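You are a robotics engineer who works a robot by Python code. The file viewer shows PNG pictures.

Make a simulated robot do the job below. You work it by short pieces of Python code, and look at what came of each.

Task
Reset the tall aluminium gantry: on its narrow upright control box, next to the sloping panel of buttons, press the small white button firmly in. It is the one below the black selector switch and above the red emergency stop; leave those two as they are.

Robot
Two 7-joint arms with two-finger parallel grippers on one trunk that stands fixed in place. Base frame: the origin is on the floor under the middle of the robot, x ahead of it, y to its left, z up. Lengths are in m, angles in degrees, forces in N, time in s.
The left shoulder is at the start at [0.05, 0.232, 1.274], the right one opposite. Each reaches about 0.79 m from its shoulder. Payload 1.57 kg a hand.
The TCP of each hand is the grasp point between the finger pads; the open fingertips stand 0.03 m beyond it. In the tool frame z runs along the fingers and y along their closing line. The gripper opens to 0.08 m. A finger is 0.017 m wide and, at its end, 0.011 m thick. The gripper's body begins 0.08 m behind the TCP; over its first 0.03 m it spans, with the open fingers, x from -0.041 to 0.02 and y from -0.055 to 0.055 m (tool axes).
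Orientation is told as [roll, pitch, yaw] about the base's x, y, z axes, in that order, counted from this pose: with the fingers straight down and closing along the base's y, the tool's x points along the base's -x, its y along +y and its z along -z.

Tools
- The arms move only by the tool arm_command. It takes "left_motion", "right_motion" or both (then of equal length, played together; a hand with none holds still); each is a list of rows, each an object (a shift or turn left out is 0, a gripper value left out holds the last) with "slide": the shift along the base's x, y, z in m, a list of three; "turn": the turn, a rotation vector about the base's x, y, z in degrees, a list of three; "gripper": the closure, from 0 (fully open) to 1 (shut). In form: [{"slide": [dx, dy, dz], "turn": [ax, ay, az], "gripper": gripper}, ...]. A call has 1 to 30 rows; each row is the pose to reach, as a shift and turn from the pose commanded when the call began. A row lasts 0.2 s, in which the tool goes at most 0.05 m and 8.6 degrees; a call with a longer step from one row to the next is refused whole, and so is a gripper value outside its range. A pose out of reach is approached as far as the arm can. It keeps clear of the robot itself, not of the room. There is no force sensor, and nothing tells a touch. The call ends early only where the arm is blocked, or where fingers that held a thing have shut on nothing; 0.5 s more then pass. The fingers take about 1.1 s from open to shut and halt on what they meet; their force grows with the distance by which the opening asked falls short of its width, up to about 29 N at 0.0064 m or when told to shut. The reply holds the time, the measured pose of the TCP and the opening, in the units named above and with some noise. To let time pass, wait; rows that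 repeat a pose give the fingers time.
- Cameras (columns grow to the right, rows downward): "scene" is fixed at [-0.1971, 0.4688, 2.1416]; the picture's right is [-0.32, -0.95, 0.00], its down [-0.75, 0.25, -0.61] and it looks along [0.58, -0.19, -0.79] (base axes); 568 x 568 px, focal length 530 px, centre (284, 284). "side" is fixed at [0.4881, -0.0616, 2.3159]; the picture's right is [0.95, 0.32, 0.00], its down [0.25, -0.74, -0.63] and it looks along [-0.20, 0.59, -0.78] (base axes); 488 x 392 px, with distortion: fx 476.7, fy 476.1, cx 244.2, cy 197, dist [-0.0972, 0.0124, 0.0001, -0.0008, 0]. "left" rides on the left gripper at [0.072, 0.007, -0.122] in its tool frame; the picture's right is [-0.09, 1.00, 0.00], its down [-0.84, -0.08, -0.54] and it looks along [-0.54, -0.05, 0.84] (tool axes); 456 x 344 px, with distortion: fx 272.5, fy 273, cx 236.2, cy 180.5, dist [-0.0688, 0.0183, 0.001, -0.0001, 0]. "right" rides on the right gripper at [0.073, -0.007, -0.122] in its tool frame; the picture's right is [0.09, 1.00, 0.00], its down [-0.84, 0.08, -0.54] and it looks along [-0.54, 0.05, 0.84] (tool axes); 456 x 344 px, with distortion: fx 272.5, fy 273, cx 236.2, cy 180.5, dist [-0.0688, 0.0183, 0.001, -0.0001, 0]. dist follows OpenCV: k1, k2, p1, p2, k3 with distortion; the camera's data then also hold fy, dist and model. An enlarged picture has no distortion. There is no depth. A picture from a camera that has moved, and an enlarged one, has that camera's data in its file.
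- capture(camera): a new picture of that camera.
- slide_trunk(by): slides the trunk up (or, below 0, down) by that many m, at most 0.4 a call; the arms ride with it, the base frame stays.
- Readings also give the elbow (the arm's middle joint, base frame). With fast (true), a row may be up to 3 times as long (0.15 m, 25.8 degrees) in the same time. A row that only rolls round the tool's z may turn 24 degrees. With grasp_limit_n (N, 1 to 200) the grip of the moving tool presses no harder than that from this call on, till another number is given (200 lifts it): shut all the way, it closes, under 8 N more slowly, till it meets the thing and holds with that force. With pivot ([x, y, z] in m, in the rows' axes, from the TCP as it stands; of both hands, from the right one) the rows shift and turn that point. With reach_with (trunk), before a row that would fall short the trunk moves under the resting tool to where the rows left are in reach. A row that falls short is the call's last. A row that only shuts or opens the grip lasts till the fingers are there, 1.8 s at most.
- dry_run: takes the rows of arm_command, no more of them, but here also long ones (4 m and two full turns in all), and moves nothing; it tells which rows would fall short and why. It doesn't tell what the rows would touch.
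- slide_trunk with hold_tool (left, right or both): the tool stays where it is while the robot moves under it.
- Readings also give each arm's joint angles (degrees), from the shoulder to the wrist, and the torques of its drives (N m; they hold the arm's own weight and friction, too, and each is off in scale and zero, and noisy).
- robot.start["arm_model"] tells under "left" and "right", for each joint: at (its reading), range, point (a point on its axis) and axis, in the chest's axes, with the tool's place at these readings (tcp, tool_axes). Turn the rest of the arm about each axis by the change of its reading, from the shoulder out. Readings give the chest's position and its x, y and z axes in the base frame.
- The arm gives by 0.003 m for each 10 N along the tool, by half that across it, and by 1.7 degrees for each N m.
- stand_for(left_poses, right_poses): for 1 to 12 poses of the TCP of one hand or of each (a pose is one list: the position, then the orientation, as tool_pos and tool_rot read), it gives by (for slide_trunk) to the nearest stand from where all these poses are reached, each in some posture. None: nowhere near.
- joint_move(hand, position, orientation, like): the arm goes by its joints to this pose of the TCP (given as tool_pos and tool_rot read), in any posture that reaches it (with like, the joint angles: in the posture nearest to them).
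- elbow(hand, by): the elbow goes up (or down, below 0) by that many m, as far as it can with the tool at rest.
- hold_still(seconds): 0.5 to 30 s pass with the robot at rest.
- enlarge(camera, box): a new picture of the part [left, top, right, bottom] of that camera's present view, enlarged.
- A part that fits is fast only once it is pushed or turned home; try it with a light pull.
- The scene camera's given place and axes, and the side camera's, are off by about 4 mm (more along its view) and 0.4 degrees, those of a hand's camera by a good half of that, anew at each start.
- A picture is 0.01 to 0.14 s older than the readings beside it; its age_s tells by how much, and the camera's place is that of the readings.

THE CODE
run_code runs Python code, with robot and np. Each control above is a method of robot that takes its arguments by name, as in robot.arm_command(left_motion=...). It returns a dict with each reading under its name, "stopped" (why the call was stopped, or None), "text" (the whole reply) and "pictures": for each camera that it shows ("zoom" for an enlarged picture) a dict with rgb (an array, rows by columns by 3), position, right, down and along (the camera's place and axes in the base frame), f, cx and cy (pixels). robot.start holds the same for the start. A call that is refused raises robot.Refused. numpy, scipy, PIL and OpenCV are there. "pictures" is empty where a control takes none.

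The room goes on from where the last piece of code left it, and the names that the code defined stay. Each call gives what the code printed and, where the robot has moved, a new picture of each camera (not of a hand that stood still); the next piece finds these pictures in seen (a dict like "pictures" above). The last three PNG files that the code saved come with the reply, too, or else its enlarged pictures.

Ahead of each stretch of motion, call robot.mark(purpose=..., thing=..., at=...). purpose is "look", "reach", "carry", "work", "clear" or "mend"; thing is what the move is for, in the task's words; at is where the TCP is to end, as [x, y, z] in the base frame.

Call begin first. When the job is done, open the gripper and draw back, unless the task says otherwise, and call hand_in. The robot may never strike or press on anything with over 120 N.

Request:
begin()

```text
The code runs in /workdir/runs/start0.
t: 0.0
left_tool_pos: [0.319, 0.3638, 1.4792]
left_tool_rot: [0.0, -0.1, 0.0]
left_grip_width: 0.08
left_joint angles: [164.2, -11.9, 122.7, 64.3, 21.9, 115.2, 133.9]
left_joint torques: [6.27, -1.28, -1.77, -3.57, 0.03, 0.03, 0.01]
left_elbow: [0.1375, 0.19, 1.5517]
right_tool_pos: [0.3816, -0.2324, 1.3279]
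right_tool_rot: [0.0, 0.0, 0.1]
right_grip_width: 0.0801
right_joint angles: [127.6, 46.1, -88.7, 94.2, -59.9, 115.2, -124.8]
right_joint torques: [9.28, -2.55, 4.65, -2.22, 0.08, 0.01, -0.02]
right_elbow: [0.223, -0.4324, 1.4085]
trunk travel left (down, up): [-0.443, 0.0]
chest position: [0.0003, 0.0008, 1.2745]
chest axes: [[1.0, 0.0, 0.0], [0.0, 1.0, 0.0], [0.0, 0.0, 1.0]]
at 0 s; pictures: scene, right, left, side
```

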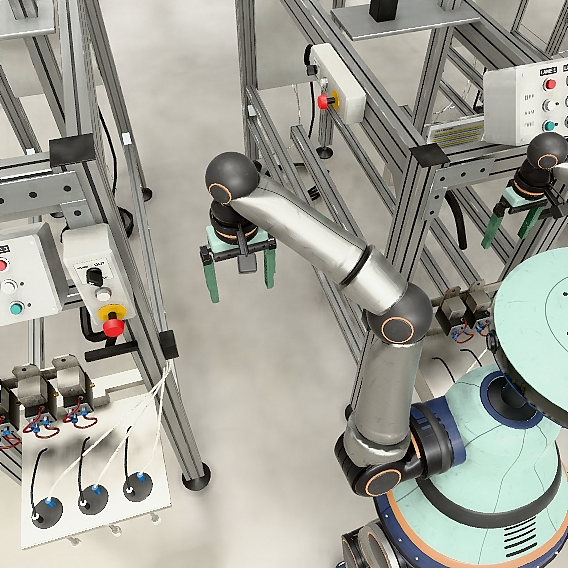

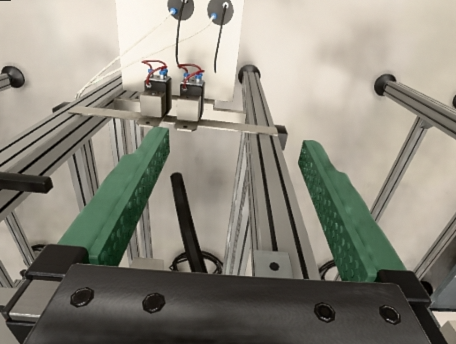

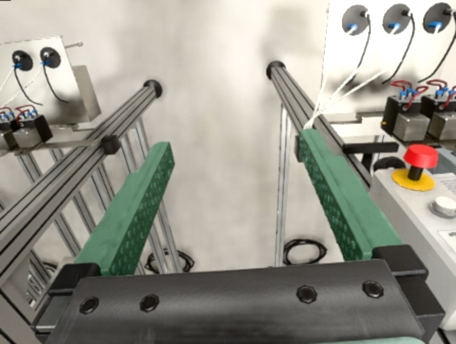

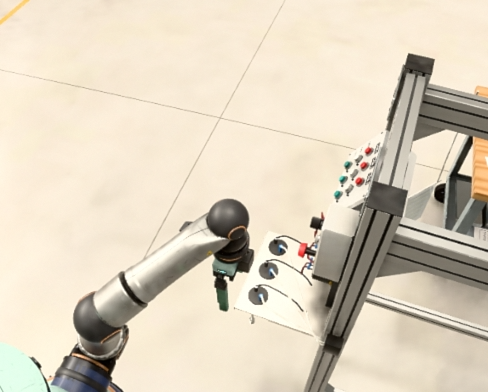

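```python
from PIL import Image
S=robot.start
print(S.keys())
print(S['arm_model'])
for k,p in S['pictures'].items():
    print(k,{a:b for a,b in p.items() if a!='rgb'})
z1=robot.enlarge(camera='scene',box=[50,215,180,345])['pictures']['zoom']
z2=robot.enlarge(camera='side',box=[280,190,380,290])['pictures']['zoom']
z3=robot.enlarge(camera='left',box=[356,130,456,250])['pictures']['zoom']
for z in (z1,z2,z3): print(z['rgb'].shape,{a:b for a,b in z.items() if a!='rgb'})
```

```text
dict_keys(['stopped', 'text', 't', 'left_tool_pos', 'left_tool_rot', 'left_grip_width', 'left_joint angles', 'left_joint torques', 'left_elbow', 'right_tool_pos', 'right_tool_rot', 'right_grip_width', 'right_joint angles', 'right_joint torques', 'right_elbow', 'trunk travel left (down, up)', 'chest position', 'chest axes', 'pictures', 'arm_model'])
{'left': {'at': [164.16, -11.91, 122.69, 64.29, 21.9, 115.16, 133.87], 'range': [[-66.0, 170.0], [-23.0, 147.0], [-147.0, 147.0], [2.0, 144.0], [-164.0, 164.0], [-115.0, 115.0], [-172.0, 172.0]], 'point': [[0.05, 0.1677, 0.0], [0.05, 0.2321, 0.0], [0.0736, 0.2139, 0.0832], [0.14, 0.1878, 0.2776], [0.1971, 0.2364, 0.3333], [0.3185, 0.3629, 0.4158], [0.3186, 0.3629, 0.3608]], 'axis': [[0.0, -1.0, 0.0], [-0.962, 0.0, 0.273], [-0.2671, 0.2064, -0.9413], [-0.7792, 0.5285, 0.337], [-0.6267, -0.6525, -0.426], [-0.721, 0.6929, -0.0006], [-0.0011, -0.0003, 1.0]], 'slides': [False, False, False, False, False, False, False], 'tcp': [0.3187, 0.3629, 0.2058], 'tool_axes': [[-1.0, -0.0001, -0.0011], [-0.0001, 1.0, 0.0003], [0.0011, 0.0003, -1.0]]}, 'right': {'at': [127.56, 46.14, -88.71, 94.18, -59.85, 115.16, -124.78], 'range': [[-66.0, 170.0], [-23.0, 147.0], [-147.0, 147.0], [2.0, 144.0], [-164.0, 164.0], [-115.0, 115.0], [-172.0, 172.0]], 'point': [[0.05, -0.1677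, 0.0], [0.05, -0.2321, 0.0], [0.0985, -0.2958, 0.0373], [0.2229, -0.4306, 0.1335], [0.2818, -0.3762, 0.1814], [0.3818, -0.2321, 0.2638], [0.3818, -0.2321, 0.2088]], 'axis': [[0.0, -1.0, 0.0], [0.6096, 0.0, -0.7927], [0.5493, -0.7211, 0.4223], [-0.6223, -0.0157, 0.7826], [0.5162, 0.7434, 0.4253], [-0.8214, 0.5703, 0.0], [0.0001, 0.0001, -1.0]], 'slides': [False, False, False, False, False, False, False], 'tcp': [0.3818, -0.2321, 0.0538], 'tool_axes': [[-1.0, -0.0001, -0.0001], [-0.0001, 1.0, 0.0001], [0.0001, 0.0001, -1.0]]}}
scene {'position': array([-0.1971,  0.4688,  2.1416]), 'right': array([-0.3197, -0.9475,  0.    ]), 'down': array([-0.7509,  0.2533, -0.6098]), 'along': array([ 0.5779, -0.1949, -0.7925]), 'f': 529.9, 'cx': 284.0, 'cy': 284.0, 'age_s': 0.132}
right {'position': array([ 0.3096, -0.2393,  1.4487]), 'right': array([-0.0921,  0.9957, -0.    ]), 'down': array([0.8368, 0.0774, 0.5421]), 'along': array([ 0.5398,  0.0499, -0.8403]), 'f': 272.5, 'cx': 236.2, 'cy': 180.5, 'fy': 273.0, 'dist': array([-0.0688,  0.0183,  0.001 , -0.0001,  0.    ]), 'model': 'radial', 'age_s': 0.13}
left {'position': array([0.2466, 0.3701, 1.6017]), 'right': array([0.0917, 0.9958, 0.0014]), 'down': array([ 0.8366, -0.0778,  0.5423]), 'along': array([ 0.5401, -0.0485, -0.8402]), 'f': 272.5, 'cx': 236.2, 'cy': 180.5, 'fy': 273.0, 'dist': array([-0.0688,  0.0183,  0.001 , -0.0001,  0.    ]), 'model': 'radial', 'age_s': 0.112}
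side {'position': array([ 0.4881, -0.0616,  2.3159]), 'right': array([0.9479, 0.3185, 0.    ]), 'down': array([ 0.2482, -0.7385, -0.6269]), 'along': array([-0.1997,  0.5943, -0.7791]), 'f': 476.7, 'cx': 244.2, 'cy': 197.0, 'fy': 476.1, 'dist': array([-0.0972,  0.0124,  0.0001, -0.0008,  0.    ]), 'model': 'radial', 'age_s': 0.115}
(568, 568, 3) {'position': array([-0.1971,  0.4688,  2.1416]), 'right': array([-0.3197, -0.9475,  0.    ]), 'down': array([-0.7509,  0.2533, -0.6098]), 'along': array([ 0.5779, -0.1949, -0.7925]), 'f': 2315.1, 'cx': 1022.4, 'cy': 301.5, 'age_s': 0.132}
(392, 488, 3) {'position': array([ 0.4881, -0.0616,  2.3159]), 'right': array([0.9479, 0.3185, 0.    ]), 'down': array([ 0.2482, -0.7385, -0.6269]), 'along': array([-0.1997,  0.5943, -0.7791]), 'f': 1841.9, 'cx': -91.0, 'cy': 27.3, 'age_s': 0.115}
(347, 456, 3) {'position': array([0.2466, 0.3701, 1.6017]), 'right': array([0.0917, 0.9958, 0.0014]), 'down': array([ 0.8366, -0.0778,  0.5423]), 'along': array([ 0.5401, -0.0485, -0.8402]), 'f': 755.8, 'cx': -243.7, 'cy': 146.5, 'age_s': 0.112}
at 0 s; pictures: 002_zoom.png, 003_zoom.png, 004_zoom.png
```

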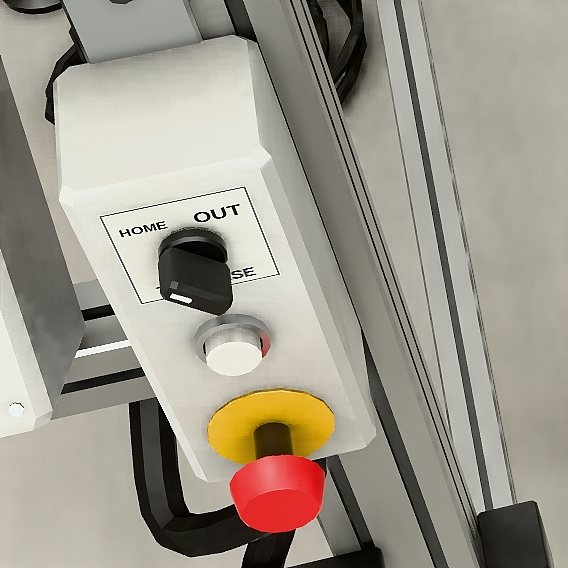

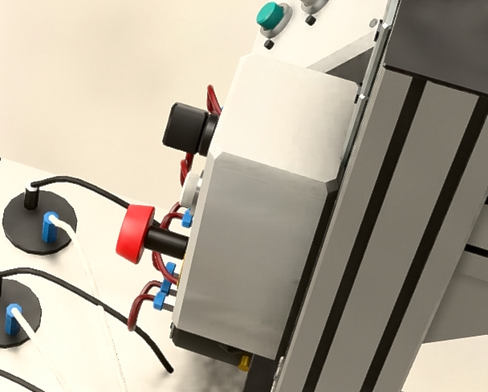

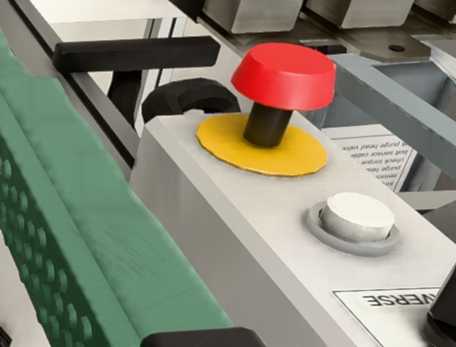

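```python
import cv2
def ray(p,u,v):
    if 'dist' in p:
        K=np.array([[p['f'],0,p['cx']],[0,p['fy'],p['cy']],[0,0,1]])
        x,y=cv2.undistortPoints(np.array([[[u,v]]],float),K,np.array(p['dist']))[0,0]
    else:
        x=(u-p['cx'])/p['f'];y=(v-p['cy'])/p['f']
    d=p['right']*x+p['down']*y+p['along']
    return np.array(p['position']),d/np.linalg.norm(d)
def tri(*obs):
    A=np.zeros((3,3));b=np.zeros(3);R=[ray(*o) for o in obs]
    for o,d in R:
        M=np.eye(3)-np.outer(d,d);A+=M;b+=M@o
    X=np.linalg.solve(A,b)
    return X.round(4),[round(float(np.linalg.norm(np.cross(X-o,d))),4) for o,d in R]
def proj(p,X):
    r=np.array(X)-p['position'];z=r@p['along']
    return np.array([p['cx']+p['f']*(r@p['right'])/z,p['cy']+p.get('fy',p['f'])*(r@p['down'])/z])
print('white',tri((z1,234,357),(z2,187,189),(z3,360,209)))
print('red',tri((z1,281,510),(z2,124,233),(z3,288,59)))
print('yellow',tri((z1,271,425),(z3,262,144)))
print('top right corner',tri((z1,266,155),(z2,218,156)))
print('top left corner',tri((z1,66,195),(z2,245,57)))
print('top right back',tri((z1,250,38),(z2,335,185)))
print('bot right', tri((z1,370,445),(z2,178,325),(z3,150,118)))
za=robot.enlarge(camera='scene',box=[280,25,400,145])['pictures']['zoom']
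zb=robot.enlarge(camera='scene',box=[0,120,230,350])['pictures']['zoom']
zc=robot.enlarge(camera='scene',box=[338,0,568,230])['pictures']['zoom']
```

```text
white (array([0.45  , 0.5965, 1.3624]), [0.0019, 0.0024, 0.004])
red (array([0.4166, 0.5981, 1.2944]), [0.0023, 0.0023, 0.0041])
yellow (array([0.4679, 0.5994, 1.2886]), [0.0013, 0.0013])
top right corner (array([0.4636, 0.5584, 1.4595]), [0.0004, 0.0004])
top left corner (array([0.4638, 0.6324, 1.4621]), [0.0009, 0.0009])
top right back (array([0.5292, 0.5571, 1.4612]), [0.0017, 0.0017])
bot right (array([0.4639, 0.5605, 1.2616]), [0.0024, 0.0023, 0.0042])
at 0 s; pictures: 005_zoom.png, 006_zoom.png, 007_zoom.png
```

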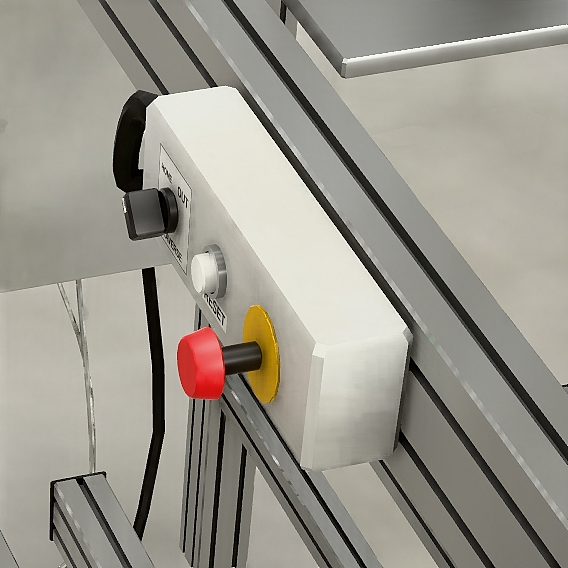

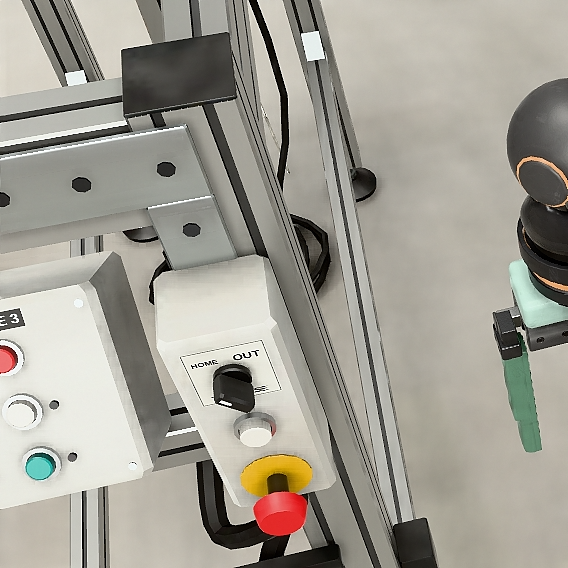

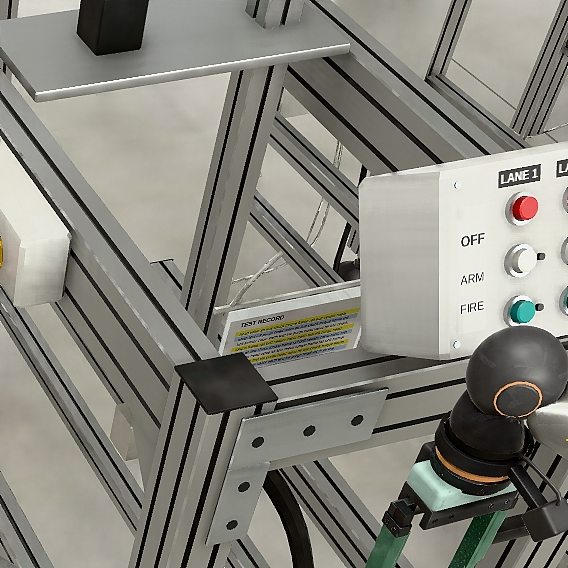

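```python
from scipy.spatial.transform import Rotation as Rot
p0=np.array(S['left_tool_pos'])
pre=np.array([0.36,0.597,1.362])
def rows_to(dp,rv,n,grip=None):
    rows=[]
    for i in range(1,n+1):
        t=i/n
        # trapezoid profile
        a=0.2
        v=1/(1-a)
        s= v*t*t/(2*a) if t<a else (1-v*(1-t)**2/(2*a) if t>1-a else v*(t-a/2))
        r={'slide':(np.array(dp)*s).tolist(),'turn':(np.array(rv)*s).tolist()}
        if grip is not None: r['gripper']=float(grip[0]+(grip[1]-grip[0])*min(1,t*1.5))
        rows.append(r)
    return rows
for ang in (-90,-80):
    rows=rows_to(pre-p0,[0,ang,0],15,(0,1))
    extra=[{'slide':(pre-p0+[0.07,0,0]).tolist(),'turn':[0,ang,0]}]
    r=robot.dry_run(left_motion=rows+extra)
    print(r['text'])
print('selector',tri((z1,195,295),(z2,168,124)))
```

```text
every row is in reach
every row is in reach
selector (array([0.43  , 0.5973, 1.4262]), [0.001, 0.001])
at 0 s; pictures: scene, side
```

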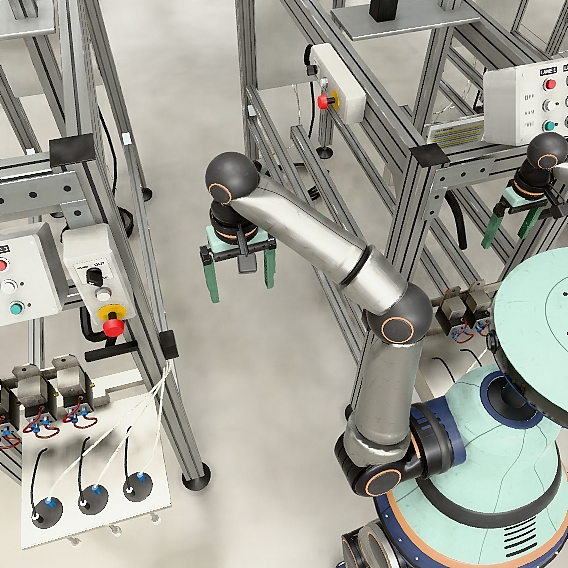

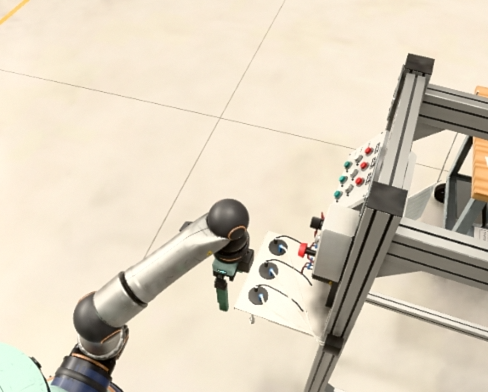

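```python
pre=np.array([0.37,0.597,1.362])
robot.mark(purpose='reach',thing='small white button on the upright control box',at=pre.tolist())
r=robot.arm_command(left_motion=rows_to(pre-p0,[0,-90,0],15,(0,1)))
print(r['text'])
```

```text
t: 3.5
left_tool_pos: [0.3712, 0.5961, 1.3631]
left_tool_rot: [58.7, -89.9, -58.6]
left_grip_width: 0.0001
left_joint angles: [156.1, 21.1, 102.7, 103.3, 112.3, 91.8, 53.4]
left_joint torques: [4.49, -7.79, -1.39, -3.97, 0.75, 0.43, 0.05]
left_elbow: [0.1623, 0.3526, 1.5179]
right_tool_pos: [0.3816, -0.2323, 1.3279]
right_tool_rot: [0.0, 0.0, 0.1]
right_grip_width: 0.0801
right_joint angles: [127.5, 46.2, -88.7, 94.3, -59.9, 115.1, -124.8]
right_joint torques: [9.04, -1.88, 4.59, -2.08, 0.09, -0.04, 0.06]
right_elbow: [0.223, -0.4324, 1.4085]
left joints allow a turn about the tool's z of: [240.0, -120.0]
trunk travel left (down, up): [-0.443, 0.0]
chest position: [0.0003, 0.0007, 1.275]
chest axes: [[1.0, 0.0, 0.0], [0.0, 1.0, 0.0001], [0.0, -0.0001, 1.0]]
at 4 s; pictures: scene, left, side
```

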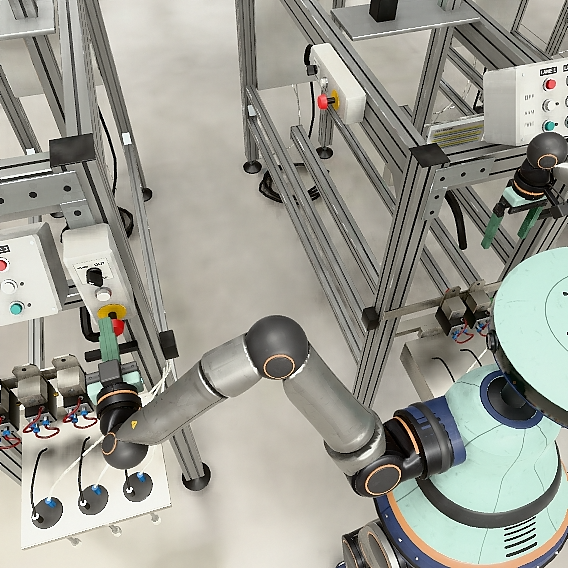

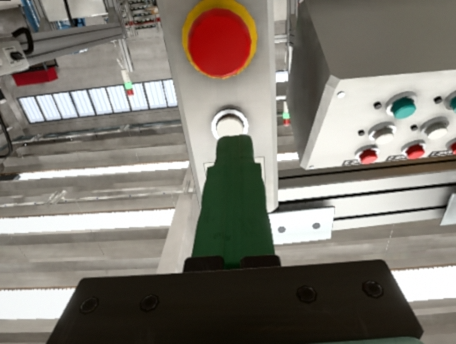

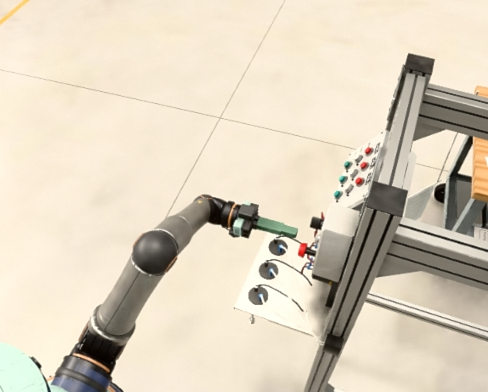

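```python
y1=robot.enlarge(camera='scene',box=[60,260,160,360])['pictures']['zoom']
y2=robot.enlarge(camera='side',box=[262,200,344,266])['pictures']['zoom']
y3=robot.enlarge(camera='left',box=[190,95,274,158])['pictures']['zoom']
tcp=np.array(r['left_tool_pos'])
for y in (y1,y2,y3):
    print(y['rgb'].shape,'tip',proj(y,tcp+[0.03,0,0]).round(1),[proj(y,tcp+[0.03,a,b]).round(1).tolist() for a in(-.011,.011) for b in(-.0085,.0085)],'btn',proj(y,[0.45,0.5965,1.3624]).round(1))
```

```text
(568, 568, 3) tip [271.5 321.5] [[314.0, 327.4], [300.2, 296.7], [243.1, 346.0], [228.2, 315.5]] btn [251.4 203.5]
(392, 488, 3) tip [205.5 201.8] [[197.0, 234.6], [200.5, 211.3], [210.5, 192.6], [214.1, 169.0]] btn [321.9 233.7]
(347, 456, 3) tip [244.9 278.5] [[139.8, 218.0], [159.1, 351.6], [336.1, 200.9], [345.2, 336.2]] btn [249.  124.9]
at 4 s; pictures: 013_zoom.png, 014_zoom.png, 015_zoom.png
```

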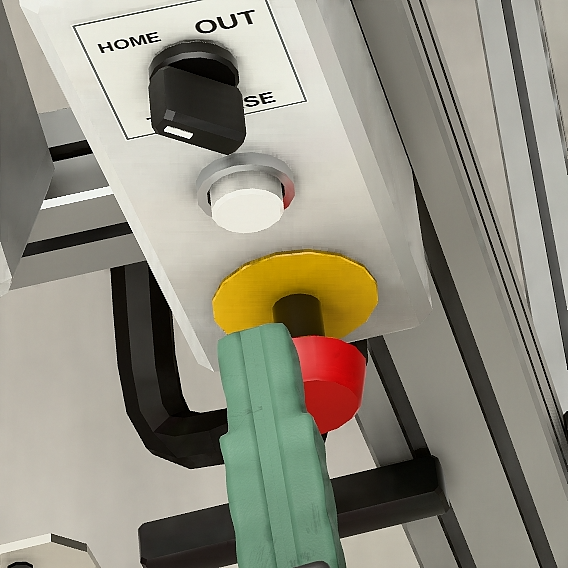

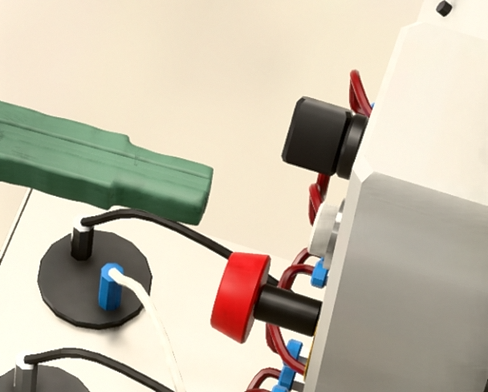

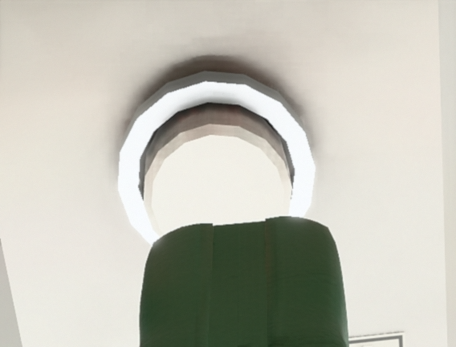

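```python
print('hand only',tri((z3,360,209),(y3,220,200)))
print('hand+side',tri((z3,360,209),(y3,220,200),(y2,316,229)))
print('corrected',tri((y1,258.5,189),(y3,217,192),(y2,314,233)))
print('all',tri((y1,258.5,189),(y3,218,196),(y2,314,233),(z3,359,207)))
print('tip',tri((y1,259,345),(y2,206,197)))
print('btn fixed',tri((y1,247,211),(y2,316,229)))
```

```text
hand only (array([0.4464, 0.5894, 1.3702]), [0.0026, 0.0026])
hand+side (array([0.4471, 0.5903, 1.3706]), [0.0034, 0.0019, 0.0017])
corrected (array([0.4474, 0.5912, 1.3709]), [0.0012, 0.0002, 0.0011])
all (array([0.4472, 0.5905, 1.3699]), [0.0023, 0.0017, 0.0002, 0.0037])
tip (array([0.3998, 0.6028, 1.3558]), [0.0007, 0.0007])
btn fixed (array([0.4472, 0.5981, 1.3626]), [0.0002, 0.0002])
at 4 s; pictures: none, as the robot has not moved
```

```python
tq0=np.array(r['left_joint torques'])
robot.mark(purpose='work',thing='small white button on the upright control box',at=[0.430,0.591,1.370])
xs=[0.006,0.018,0.030,0.039,0.045,0.049,0.053,0.057,0.060]
fs=[0.2,0.55,0.88,1,1,1,1,1,1]
r2=robot.arm_command(left_motion=[{'slide':[x,-0.0055*f,0.007*f]} for x,f in zip(xs,fs)])
print(r2['text'])
w1=robot.enlarge(camera='scene',box=[60,260,160,360])['pictures']['zoom']
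w2=robot.enlarge(camera='side',box=[262,200,344,266])['pictures']['zoom']
w3=robot.enlarge(camera='left',box=[170,95,300,193])['pictures']['zoom']
```

```text
t: 5.7
left_tool_pos: [0.4221, 0.59, 1.3697]
left_tool_rot: [-17.4, -89.8, 17.1]
left_grip_width: 0.0001
left_joint angles: [149.2, 18.0, 107.6, 99.1, 119.5, 88.4, 57.9]
left_joint torques: [5.89, -8.56, -0.5, -6.36, 1.84, -0.36, 0.1]
left_elbow: [0.194, 0.344, 1.5103]
right_tool_pos: [0.3794, -0.233, 1.3301]
right_tool_rot: [0.1, -0.1, 0.1]
right_grip_width: 0.0801
right_joint angles: [127.5, 46.2, -88.7, 94.2, -59.9, 115.1, -124.8]
right_joint torques: [9.42, -2.56, 4.61, -2.33, 0.01, 0.01, 0.05]
right_elbow: [0.223, -0.4324, 1.4085]
left joints allow a turn about the tool's z of: [260.0, -120.0]
trunk travel left (down, up): [-0.443, 0.0]
chest position: [-0.0026, -0.0002, 1.2749]
chest axes: [[1.0, 0.0001, 0.0024], [-0.0001, 1.0, 0.0008], [-0.0024, -0.0008, 1.0]]
at 6 s; pictures: scene, left, side, 017_zoom.png, 018_zoom.png, 019_zoom.png
```

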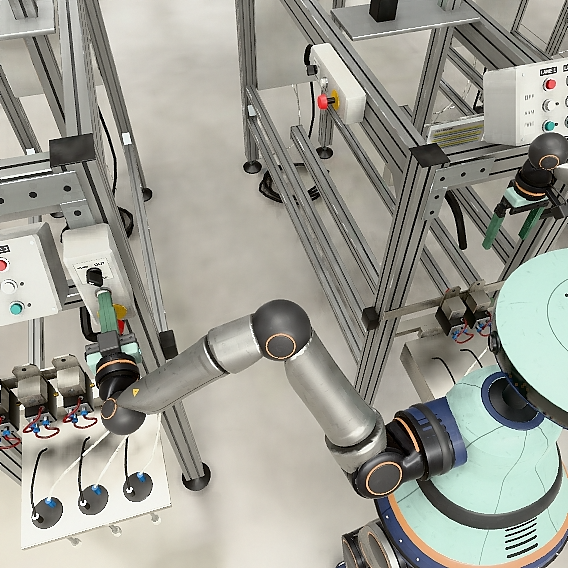

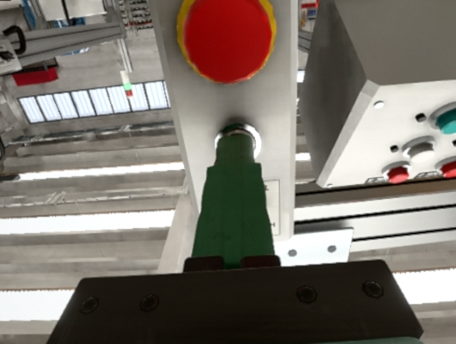

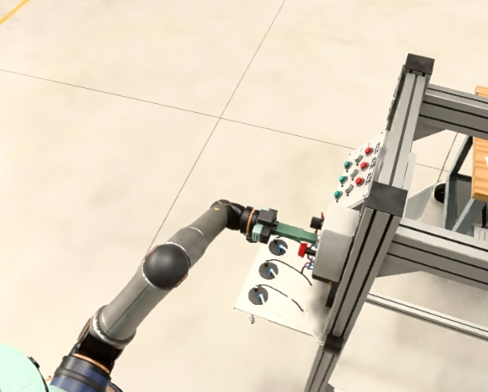

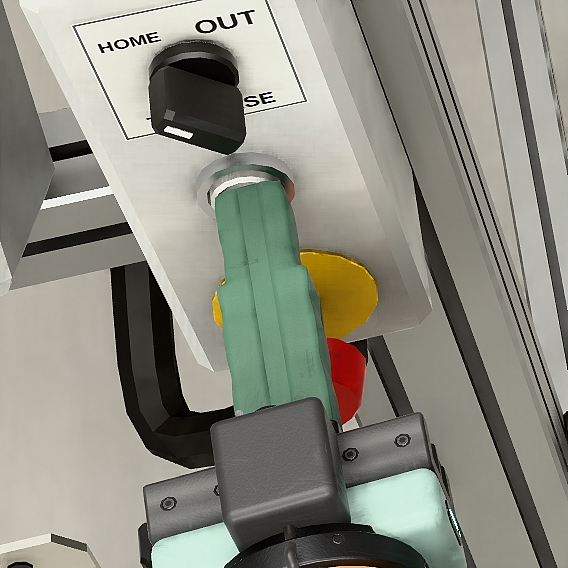

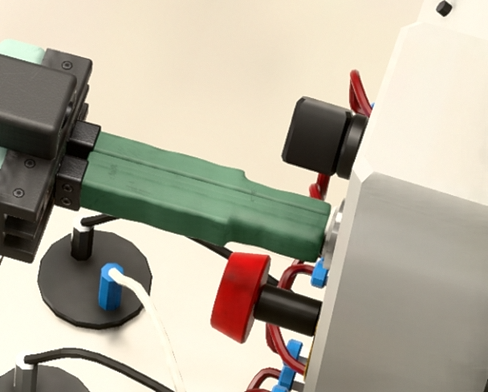

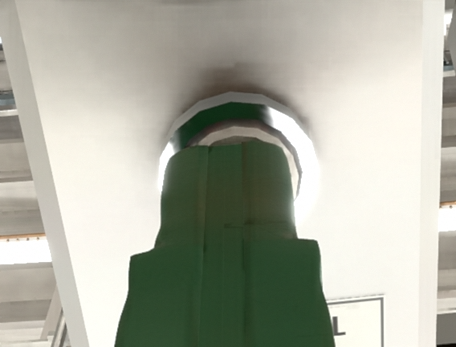

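```python
robot.mark(purpose='work',thing='small white button on the upright control box',at=[0.423,0.590,1.370])
r3=robot.arm_command(left_motion=[{'slide':[0.002,0,0]},{'slide':[0.004,0,0]}])
print(r3['text'])
v1=robot.enlarge(camera='scene',box=[60,260,160,360])['pictures']['zoom']
v2=robot.enlarge(camera='side',box=[262,200,344,266])['pictures']['zoom']
a=np.hstack([p['rgb'][130:260,180:320] for p in (y1,w1,v1)])
b=np.hstack([p['rgb'][165:295,250:390] for p in (y2,w2,v2)])
Image.fromarray(np.vstack([a,b])).resize((1260,780),Image.LANCZOS).save('cmp.png')
```

```text
t: 6.2
left_tool_pos: [0.4221, 0.59, 1.3696]
left_tool_rot: [-55.9, -89.9, 55.6]
left_grip_width: 0.0001
left_joint angles: [149.0, 18.0, 107.8, 99.1, 119.7, 88.3, 57.9]
left_joint torques: [4.62, -9.38, 1.83, -7.22, 1.79, -0.77, 0.07]
left_elbow: [0.1954, 0.3388, 1.5073]
right_tool_pos: [0.3782, -0.2324, 1.3279]
right_tool_rot: [0.1, -0.1, 0.0]
right_grip_width: 0.0801
right_joint angles: [127.5, 46.2, -88.7, 94.2, -59.9, 115.1, -124.8]
right_joint torques: [9.57, -2.55, 4.69, -2.07, 0.05, -0.01, 0.05]
right_elbow: [0.223, -0.4324, 1.4085]
left joints allow a turn about the tool's z of: [260.0, -120.0]
trunk travel left (down, up): [-0.443, 0.0]
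chest position: [-0.0033, -0.0011, 1.274]
chest axes: [[1.0, 0.0, 0.0034], [0.0, 1.0, 0.0009], [-0.0034, -0.0009, 1.0]]
at 6 s; pictures: scene, left, side, cmp.png
```

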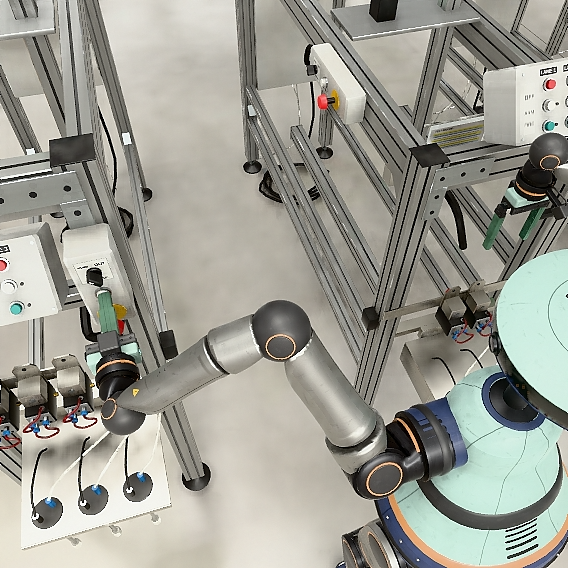

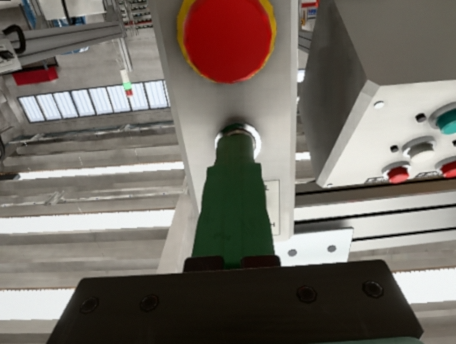

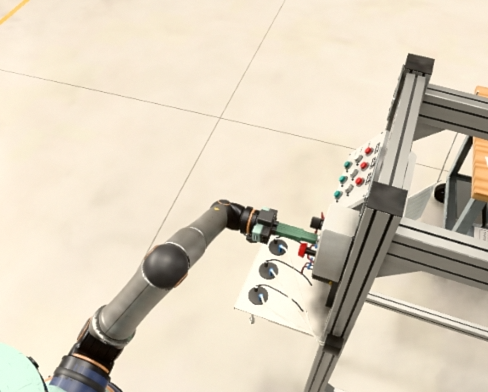

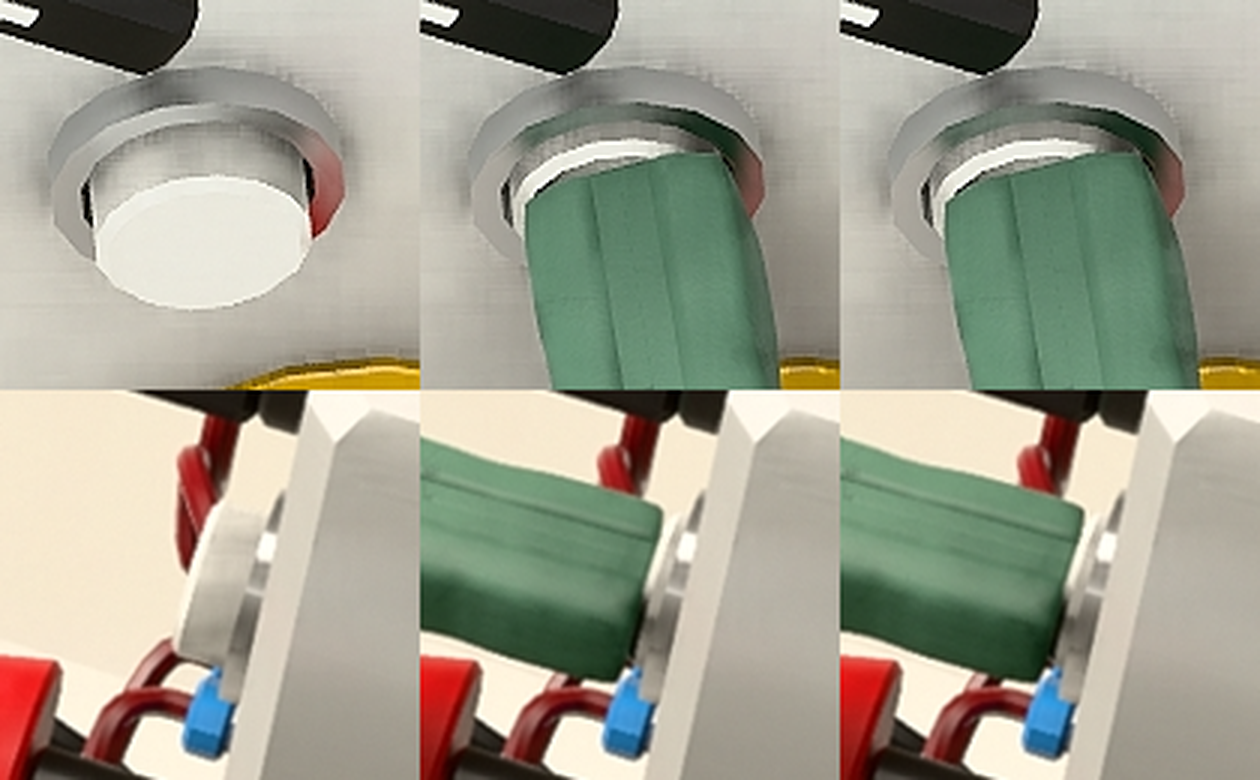

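```python
robot.mark(purpose='clear',thing='small white button on the upright control box',at=[0.314,0.591,1.370])
xs=[-0.012,-0.032,-0.056,-0.080,-0.100,-0.114,-0.120]
gs=[1,1,0.8,0.6,0.4,0.2,0]
r4=robot.arm_command(left_motion=[{'slide':[x,0,0],'gripper':g} for x,g in zip(xs,gs)])
print(r4['text'])
u1=robot.enlarge(camera='scene',box=[60,260,160,360])['pictures']['zoom']
u2=robot.enlarge(camera='side',box=[262,200,344,266])['pictures']['zoom']
```

```text
t: 7.9
left_tool_pos: [0.3144, 0.591, 1.3714]
left_tool_rot: [-152.3, -89.8, 152.5]
left_grip_width: 0.0804
left_joint angles: [157.6, 20.3, 92.6, 107.6, 108.9, 101.1, 53.6]
left_joint torques: [3.88, -7.81, -1.79, -3.49, 0.64, 0.61, -0.04]
left_elbow: [0.1569, 0.352, 1.5248]
right_tool_pos: [0.3823, -0.2323, 1.3286]
right_tool_rot: [-0.1, 0.1, 0.0]
right_grip_width: 0.0801
right_joint angles: [127.5, 46.2, -88.7, 94.2, -59.9, 115.1, -124.8]
right_joint torques: [9.34, -2.36, 4.44, -1.87, 0.01, -0.03, 0.02]
right_elbow: [0.223, -0.4324, 1.4085]
left joints allow a turn about the tool's z of: [230.0, -120.0]
trunk travel left (down, up): [-0.443, 0.0]
chest position: [0.0008, 0.0008, 1.2738]
chest axes: [[1.0, 0.0, 0.0001], [0.0, 1.0, 0.0], [-0.0001, 0.0, 1.0]]
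at 8 s; pictures: scene, right, left, side, 026_zoom.png, 027_zoom.png
```

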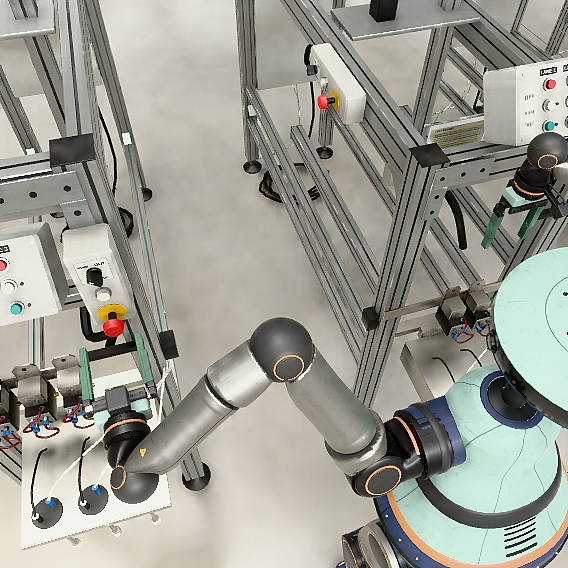

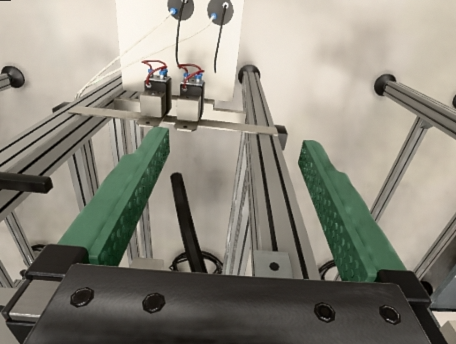

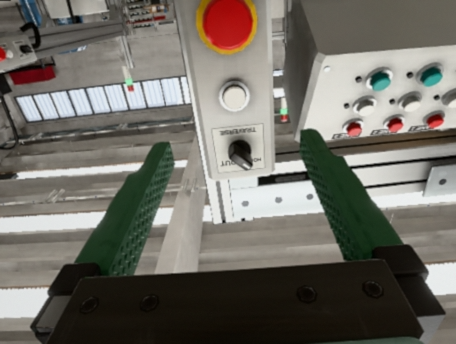

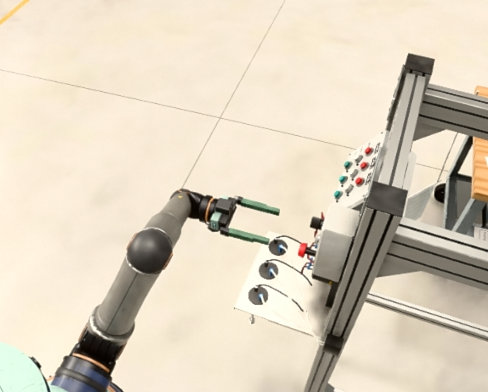

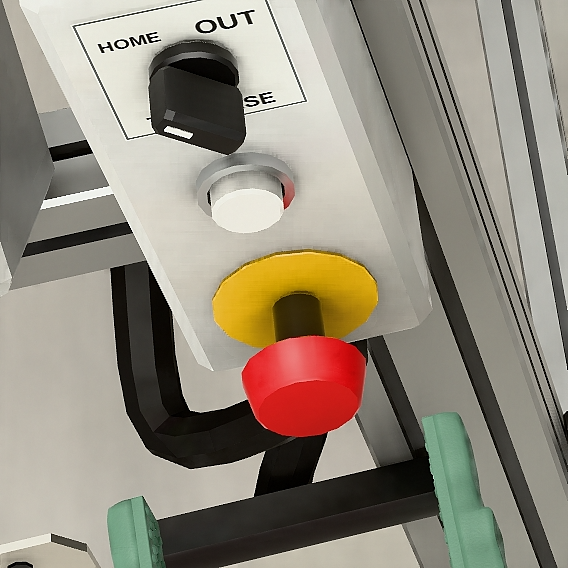

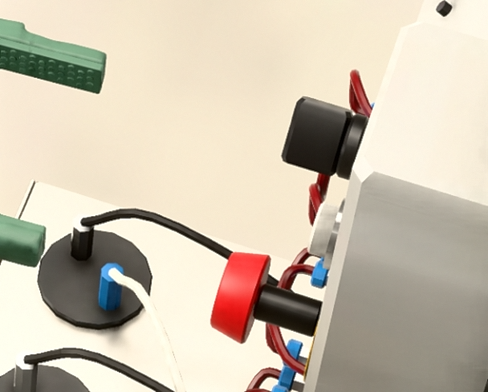

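Request:
hand_in()

```text
Handed in.
```

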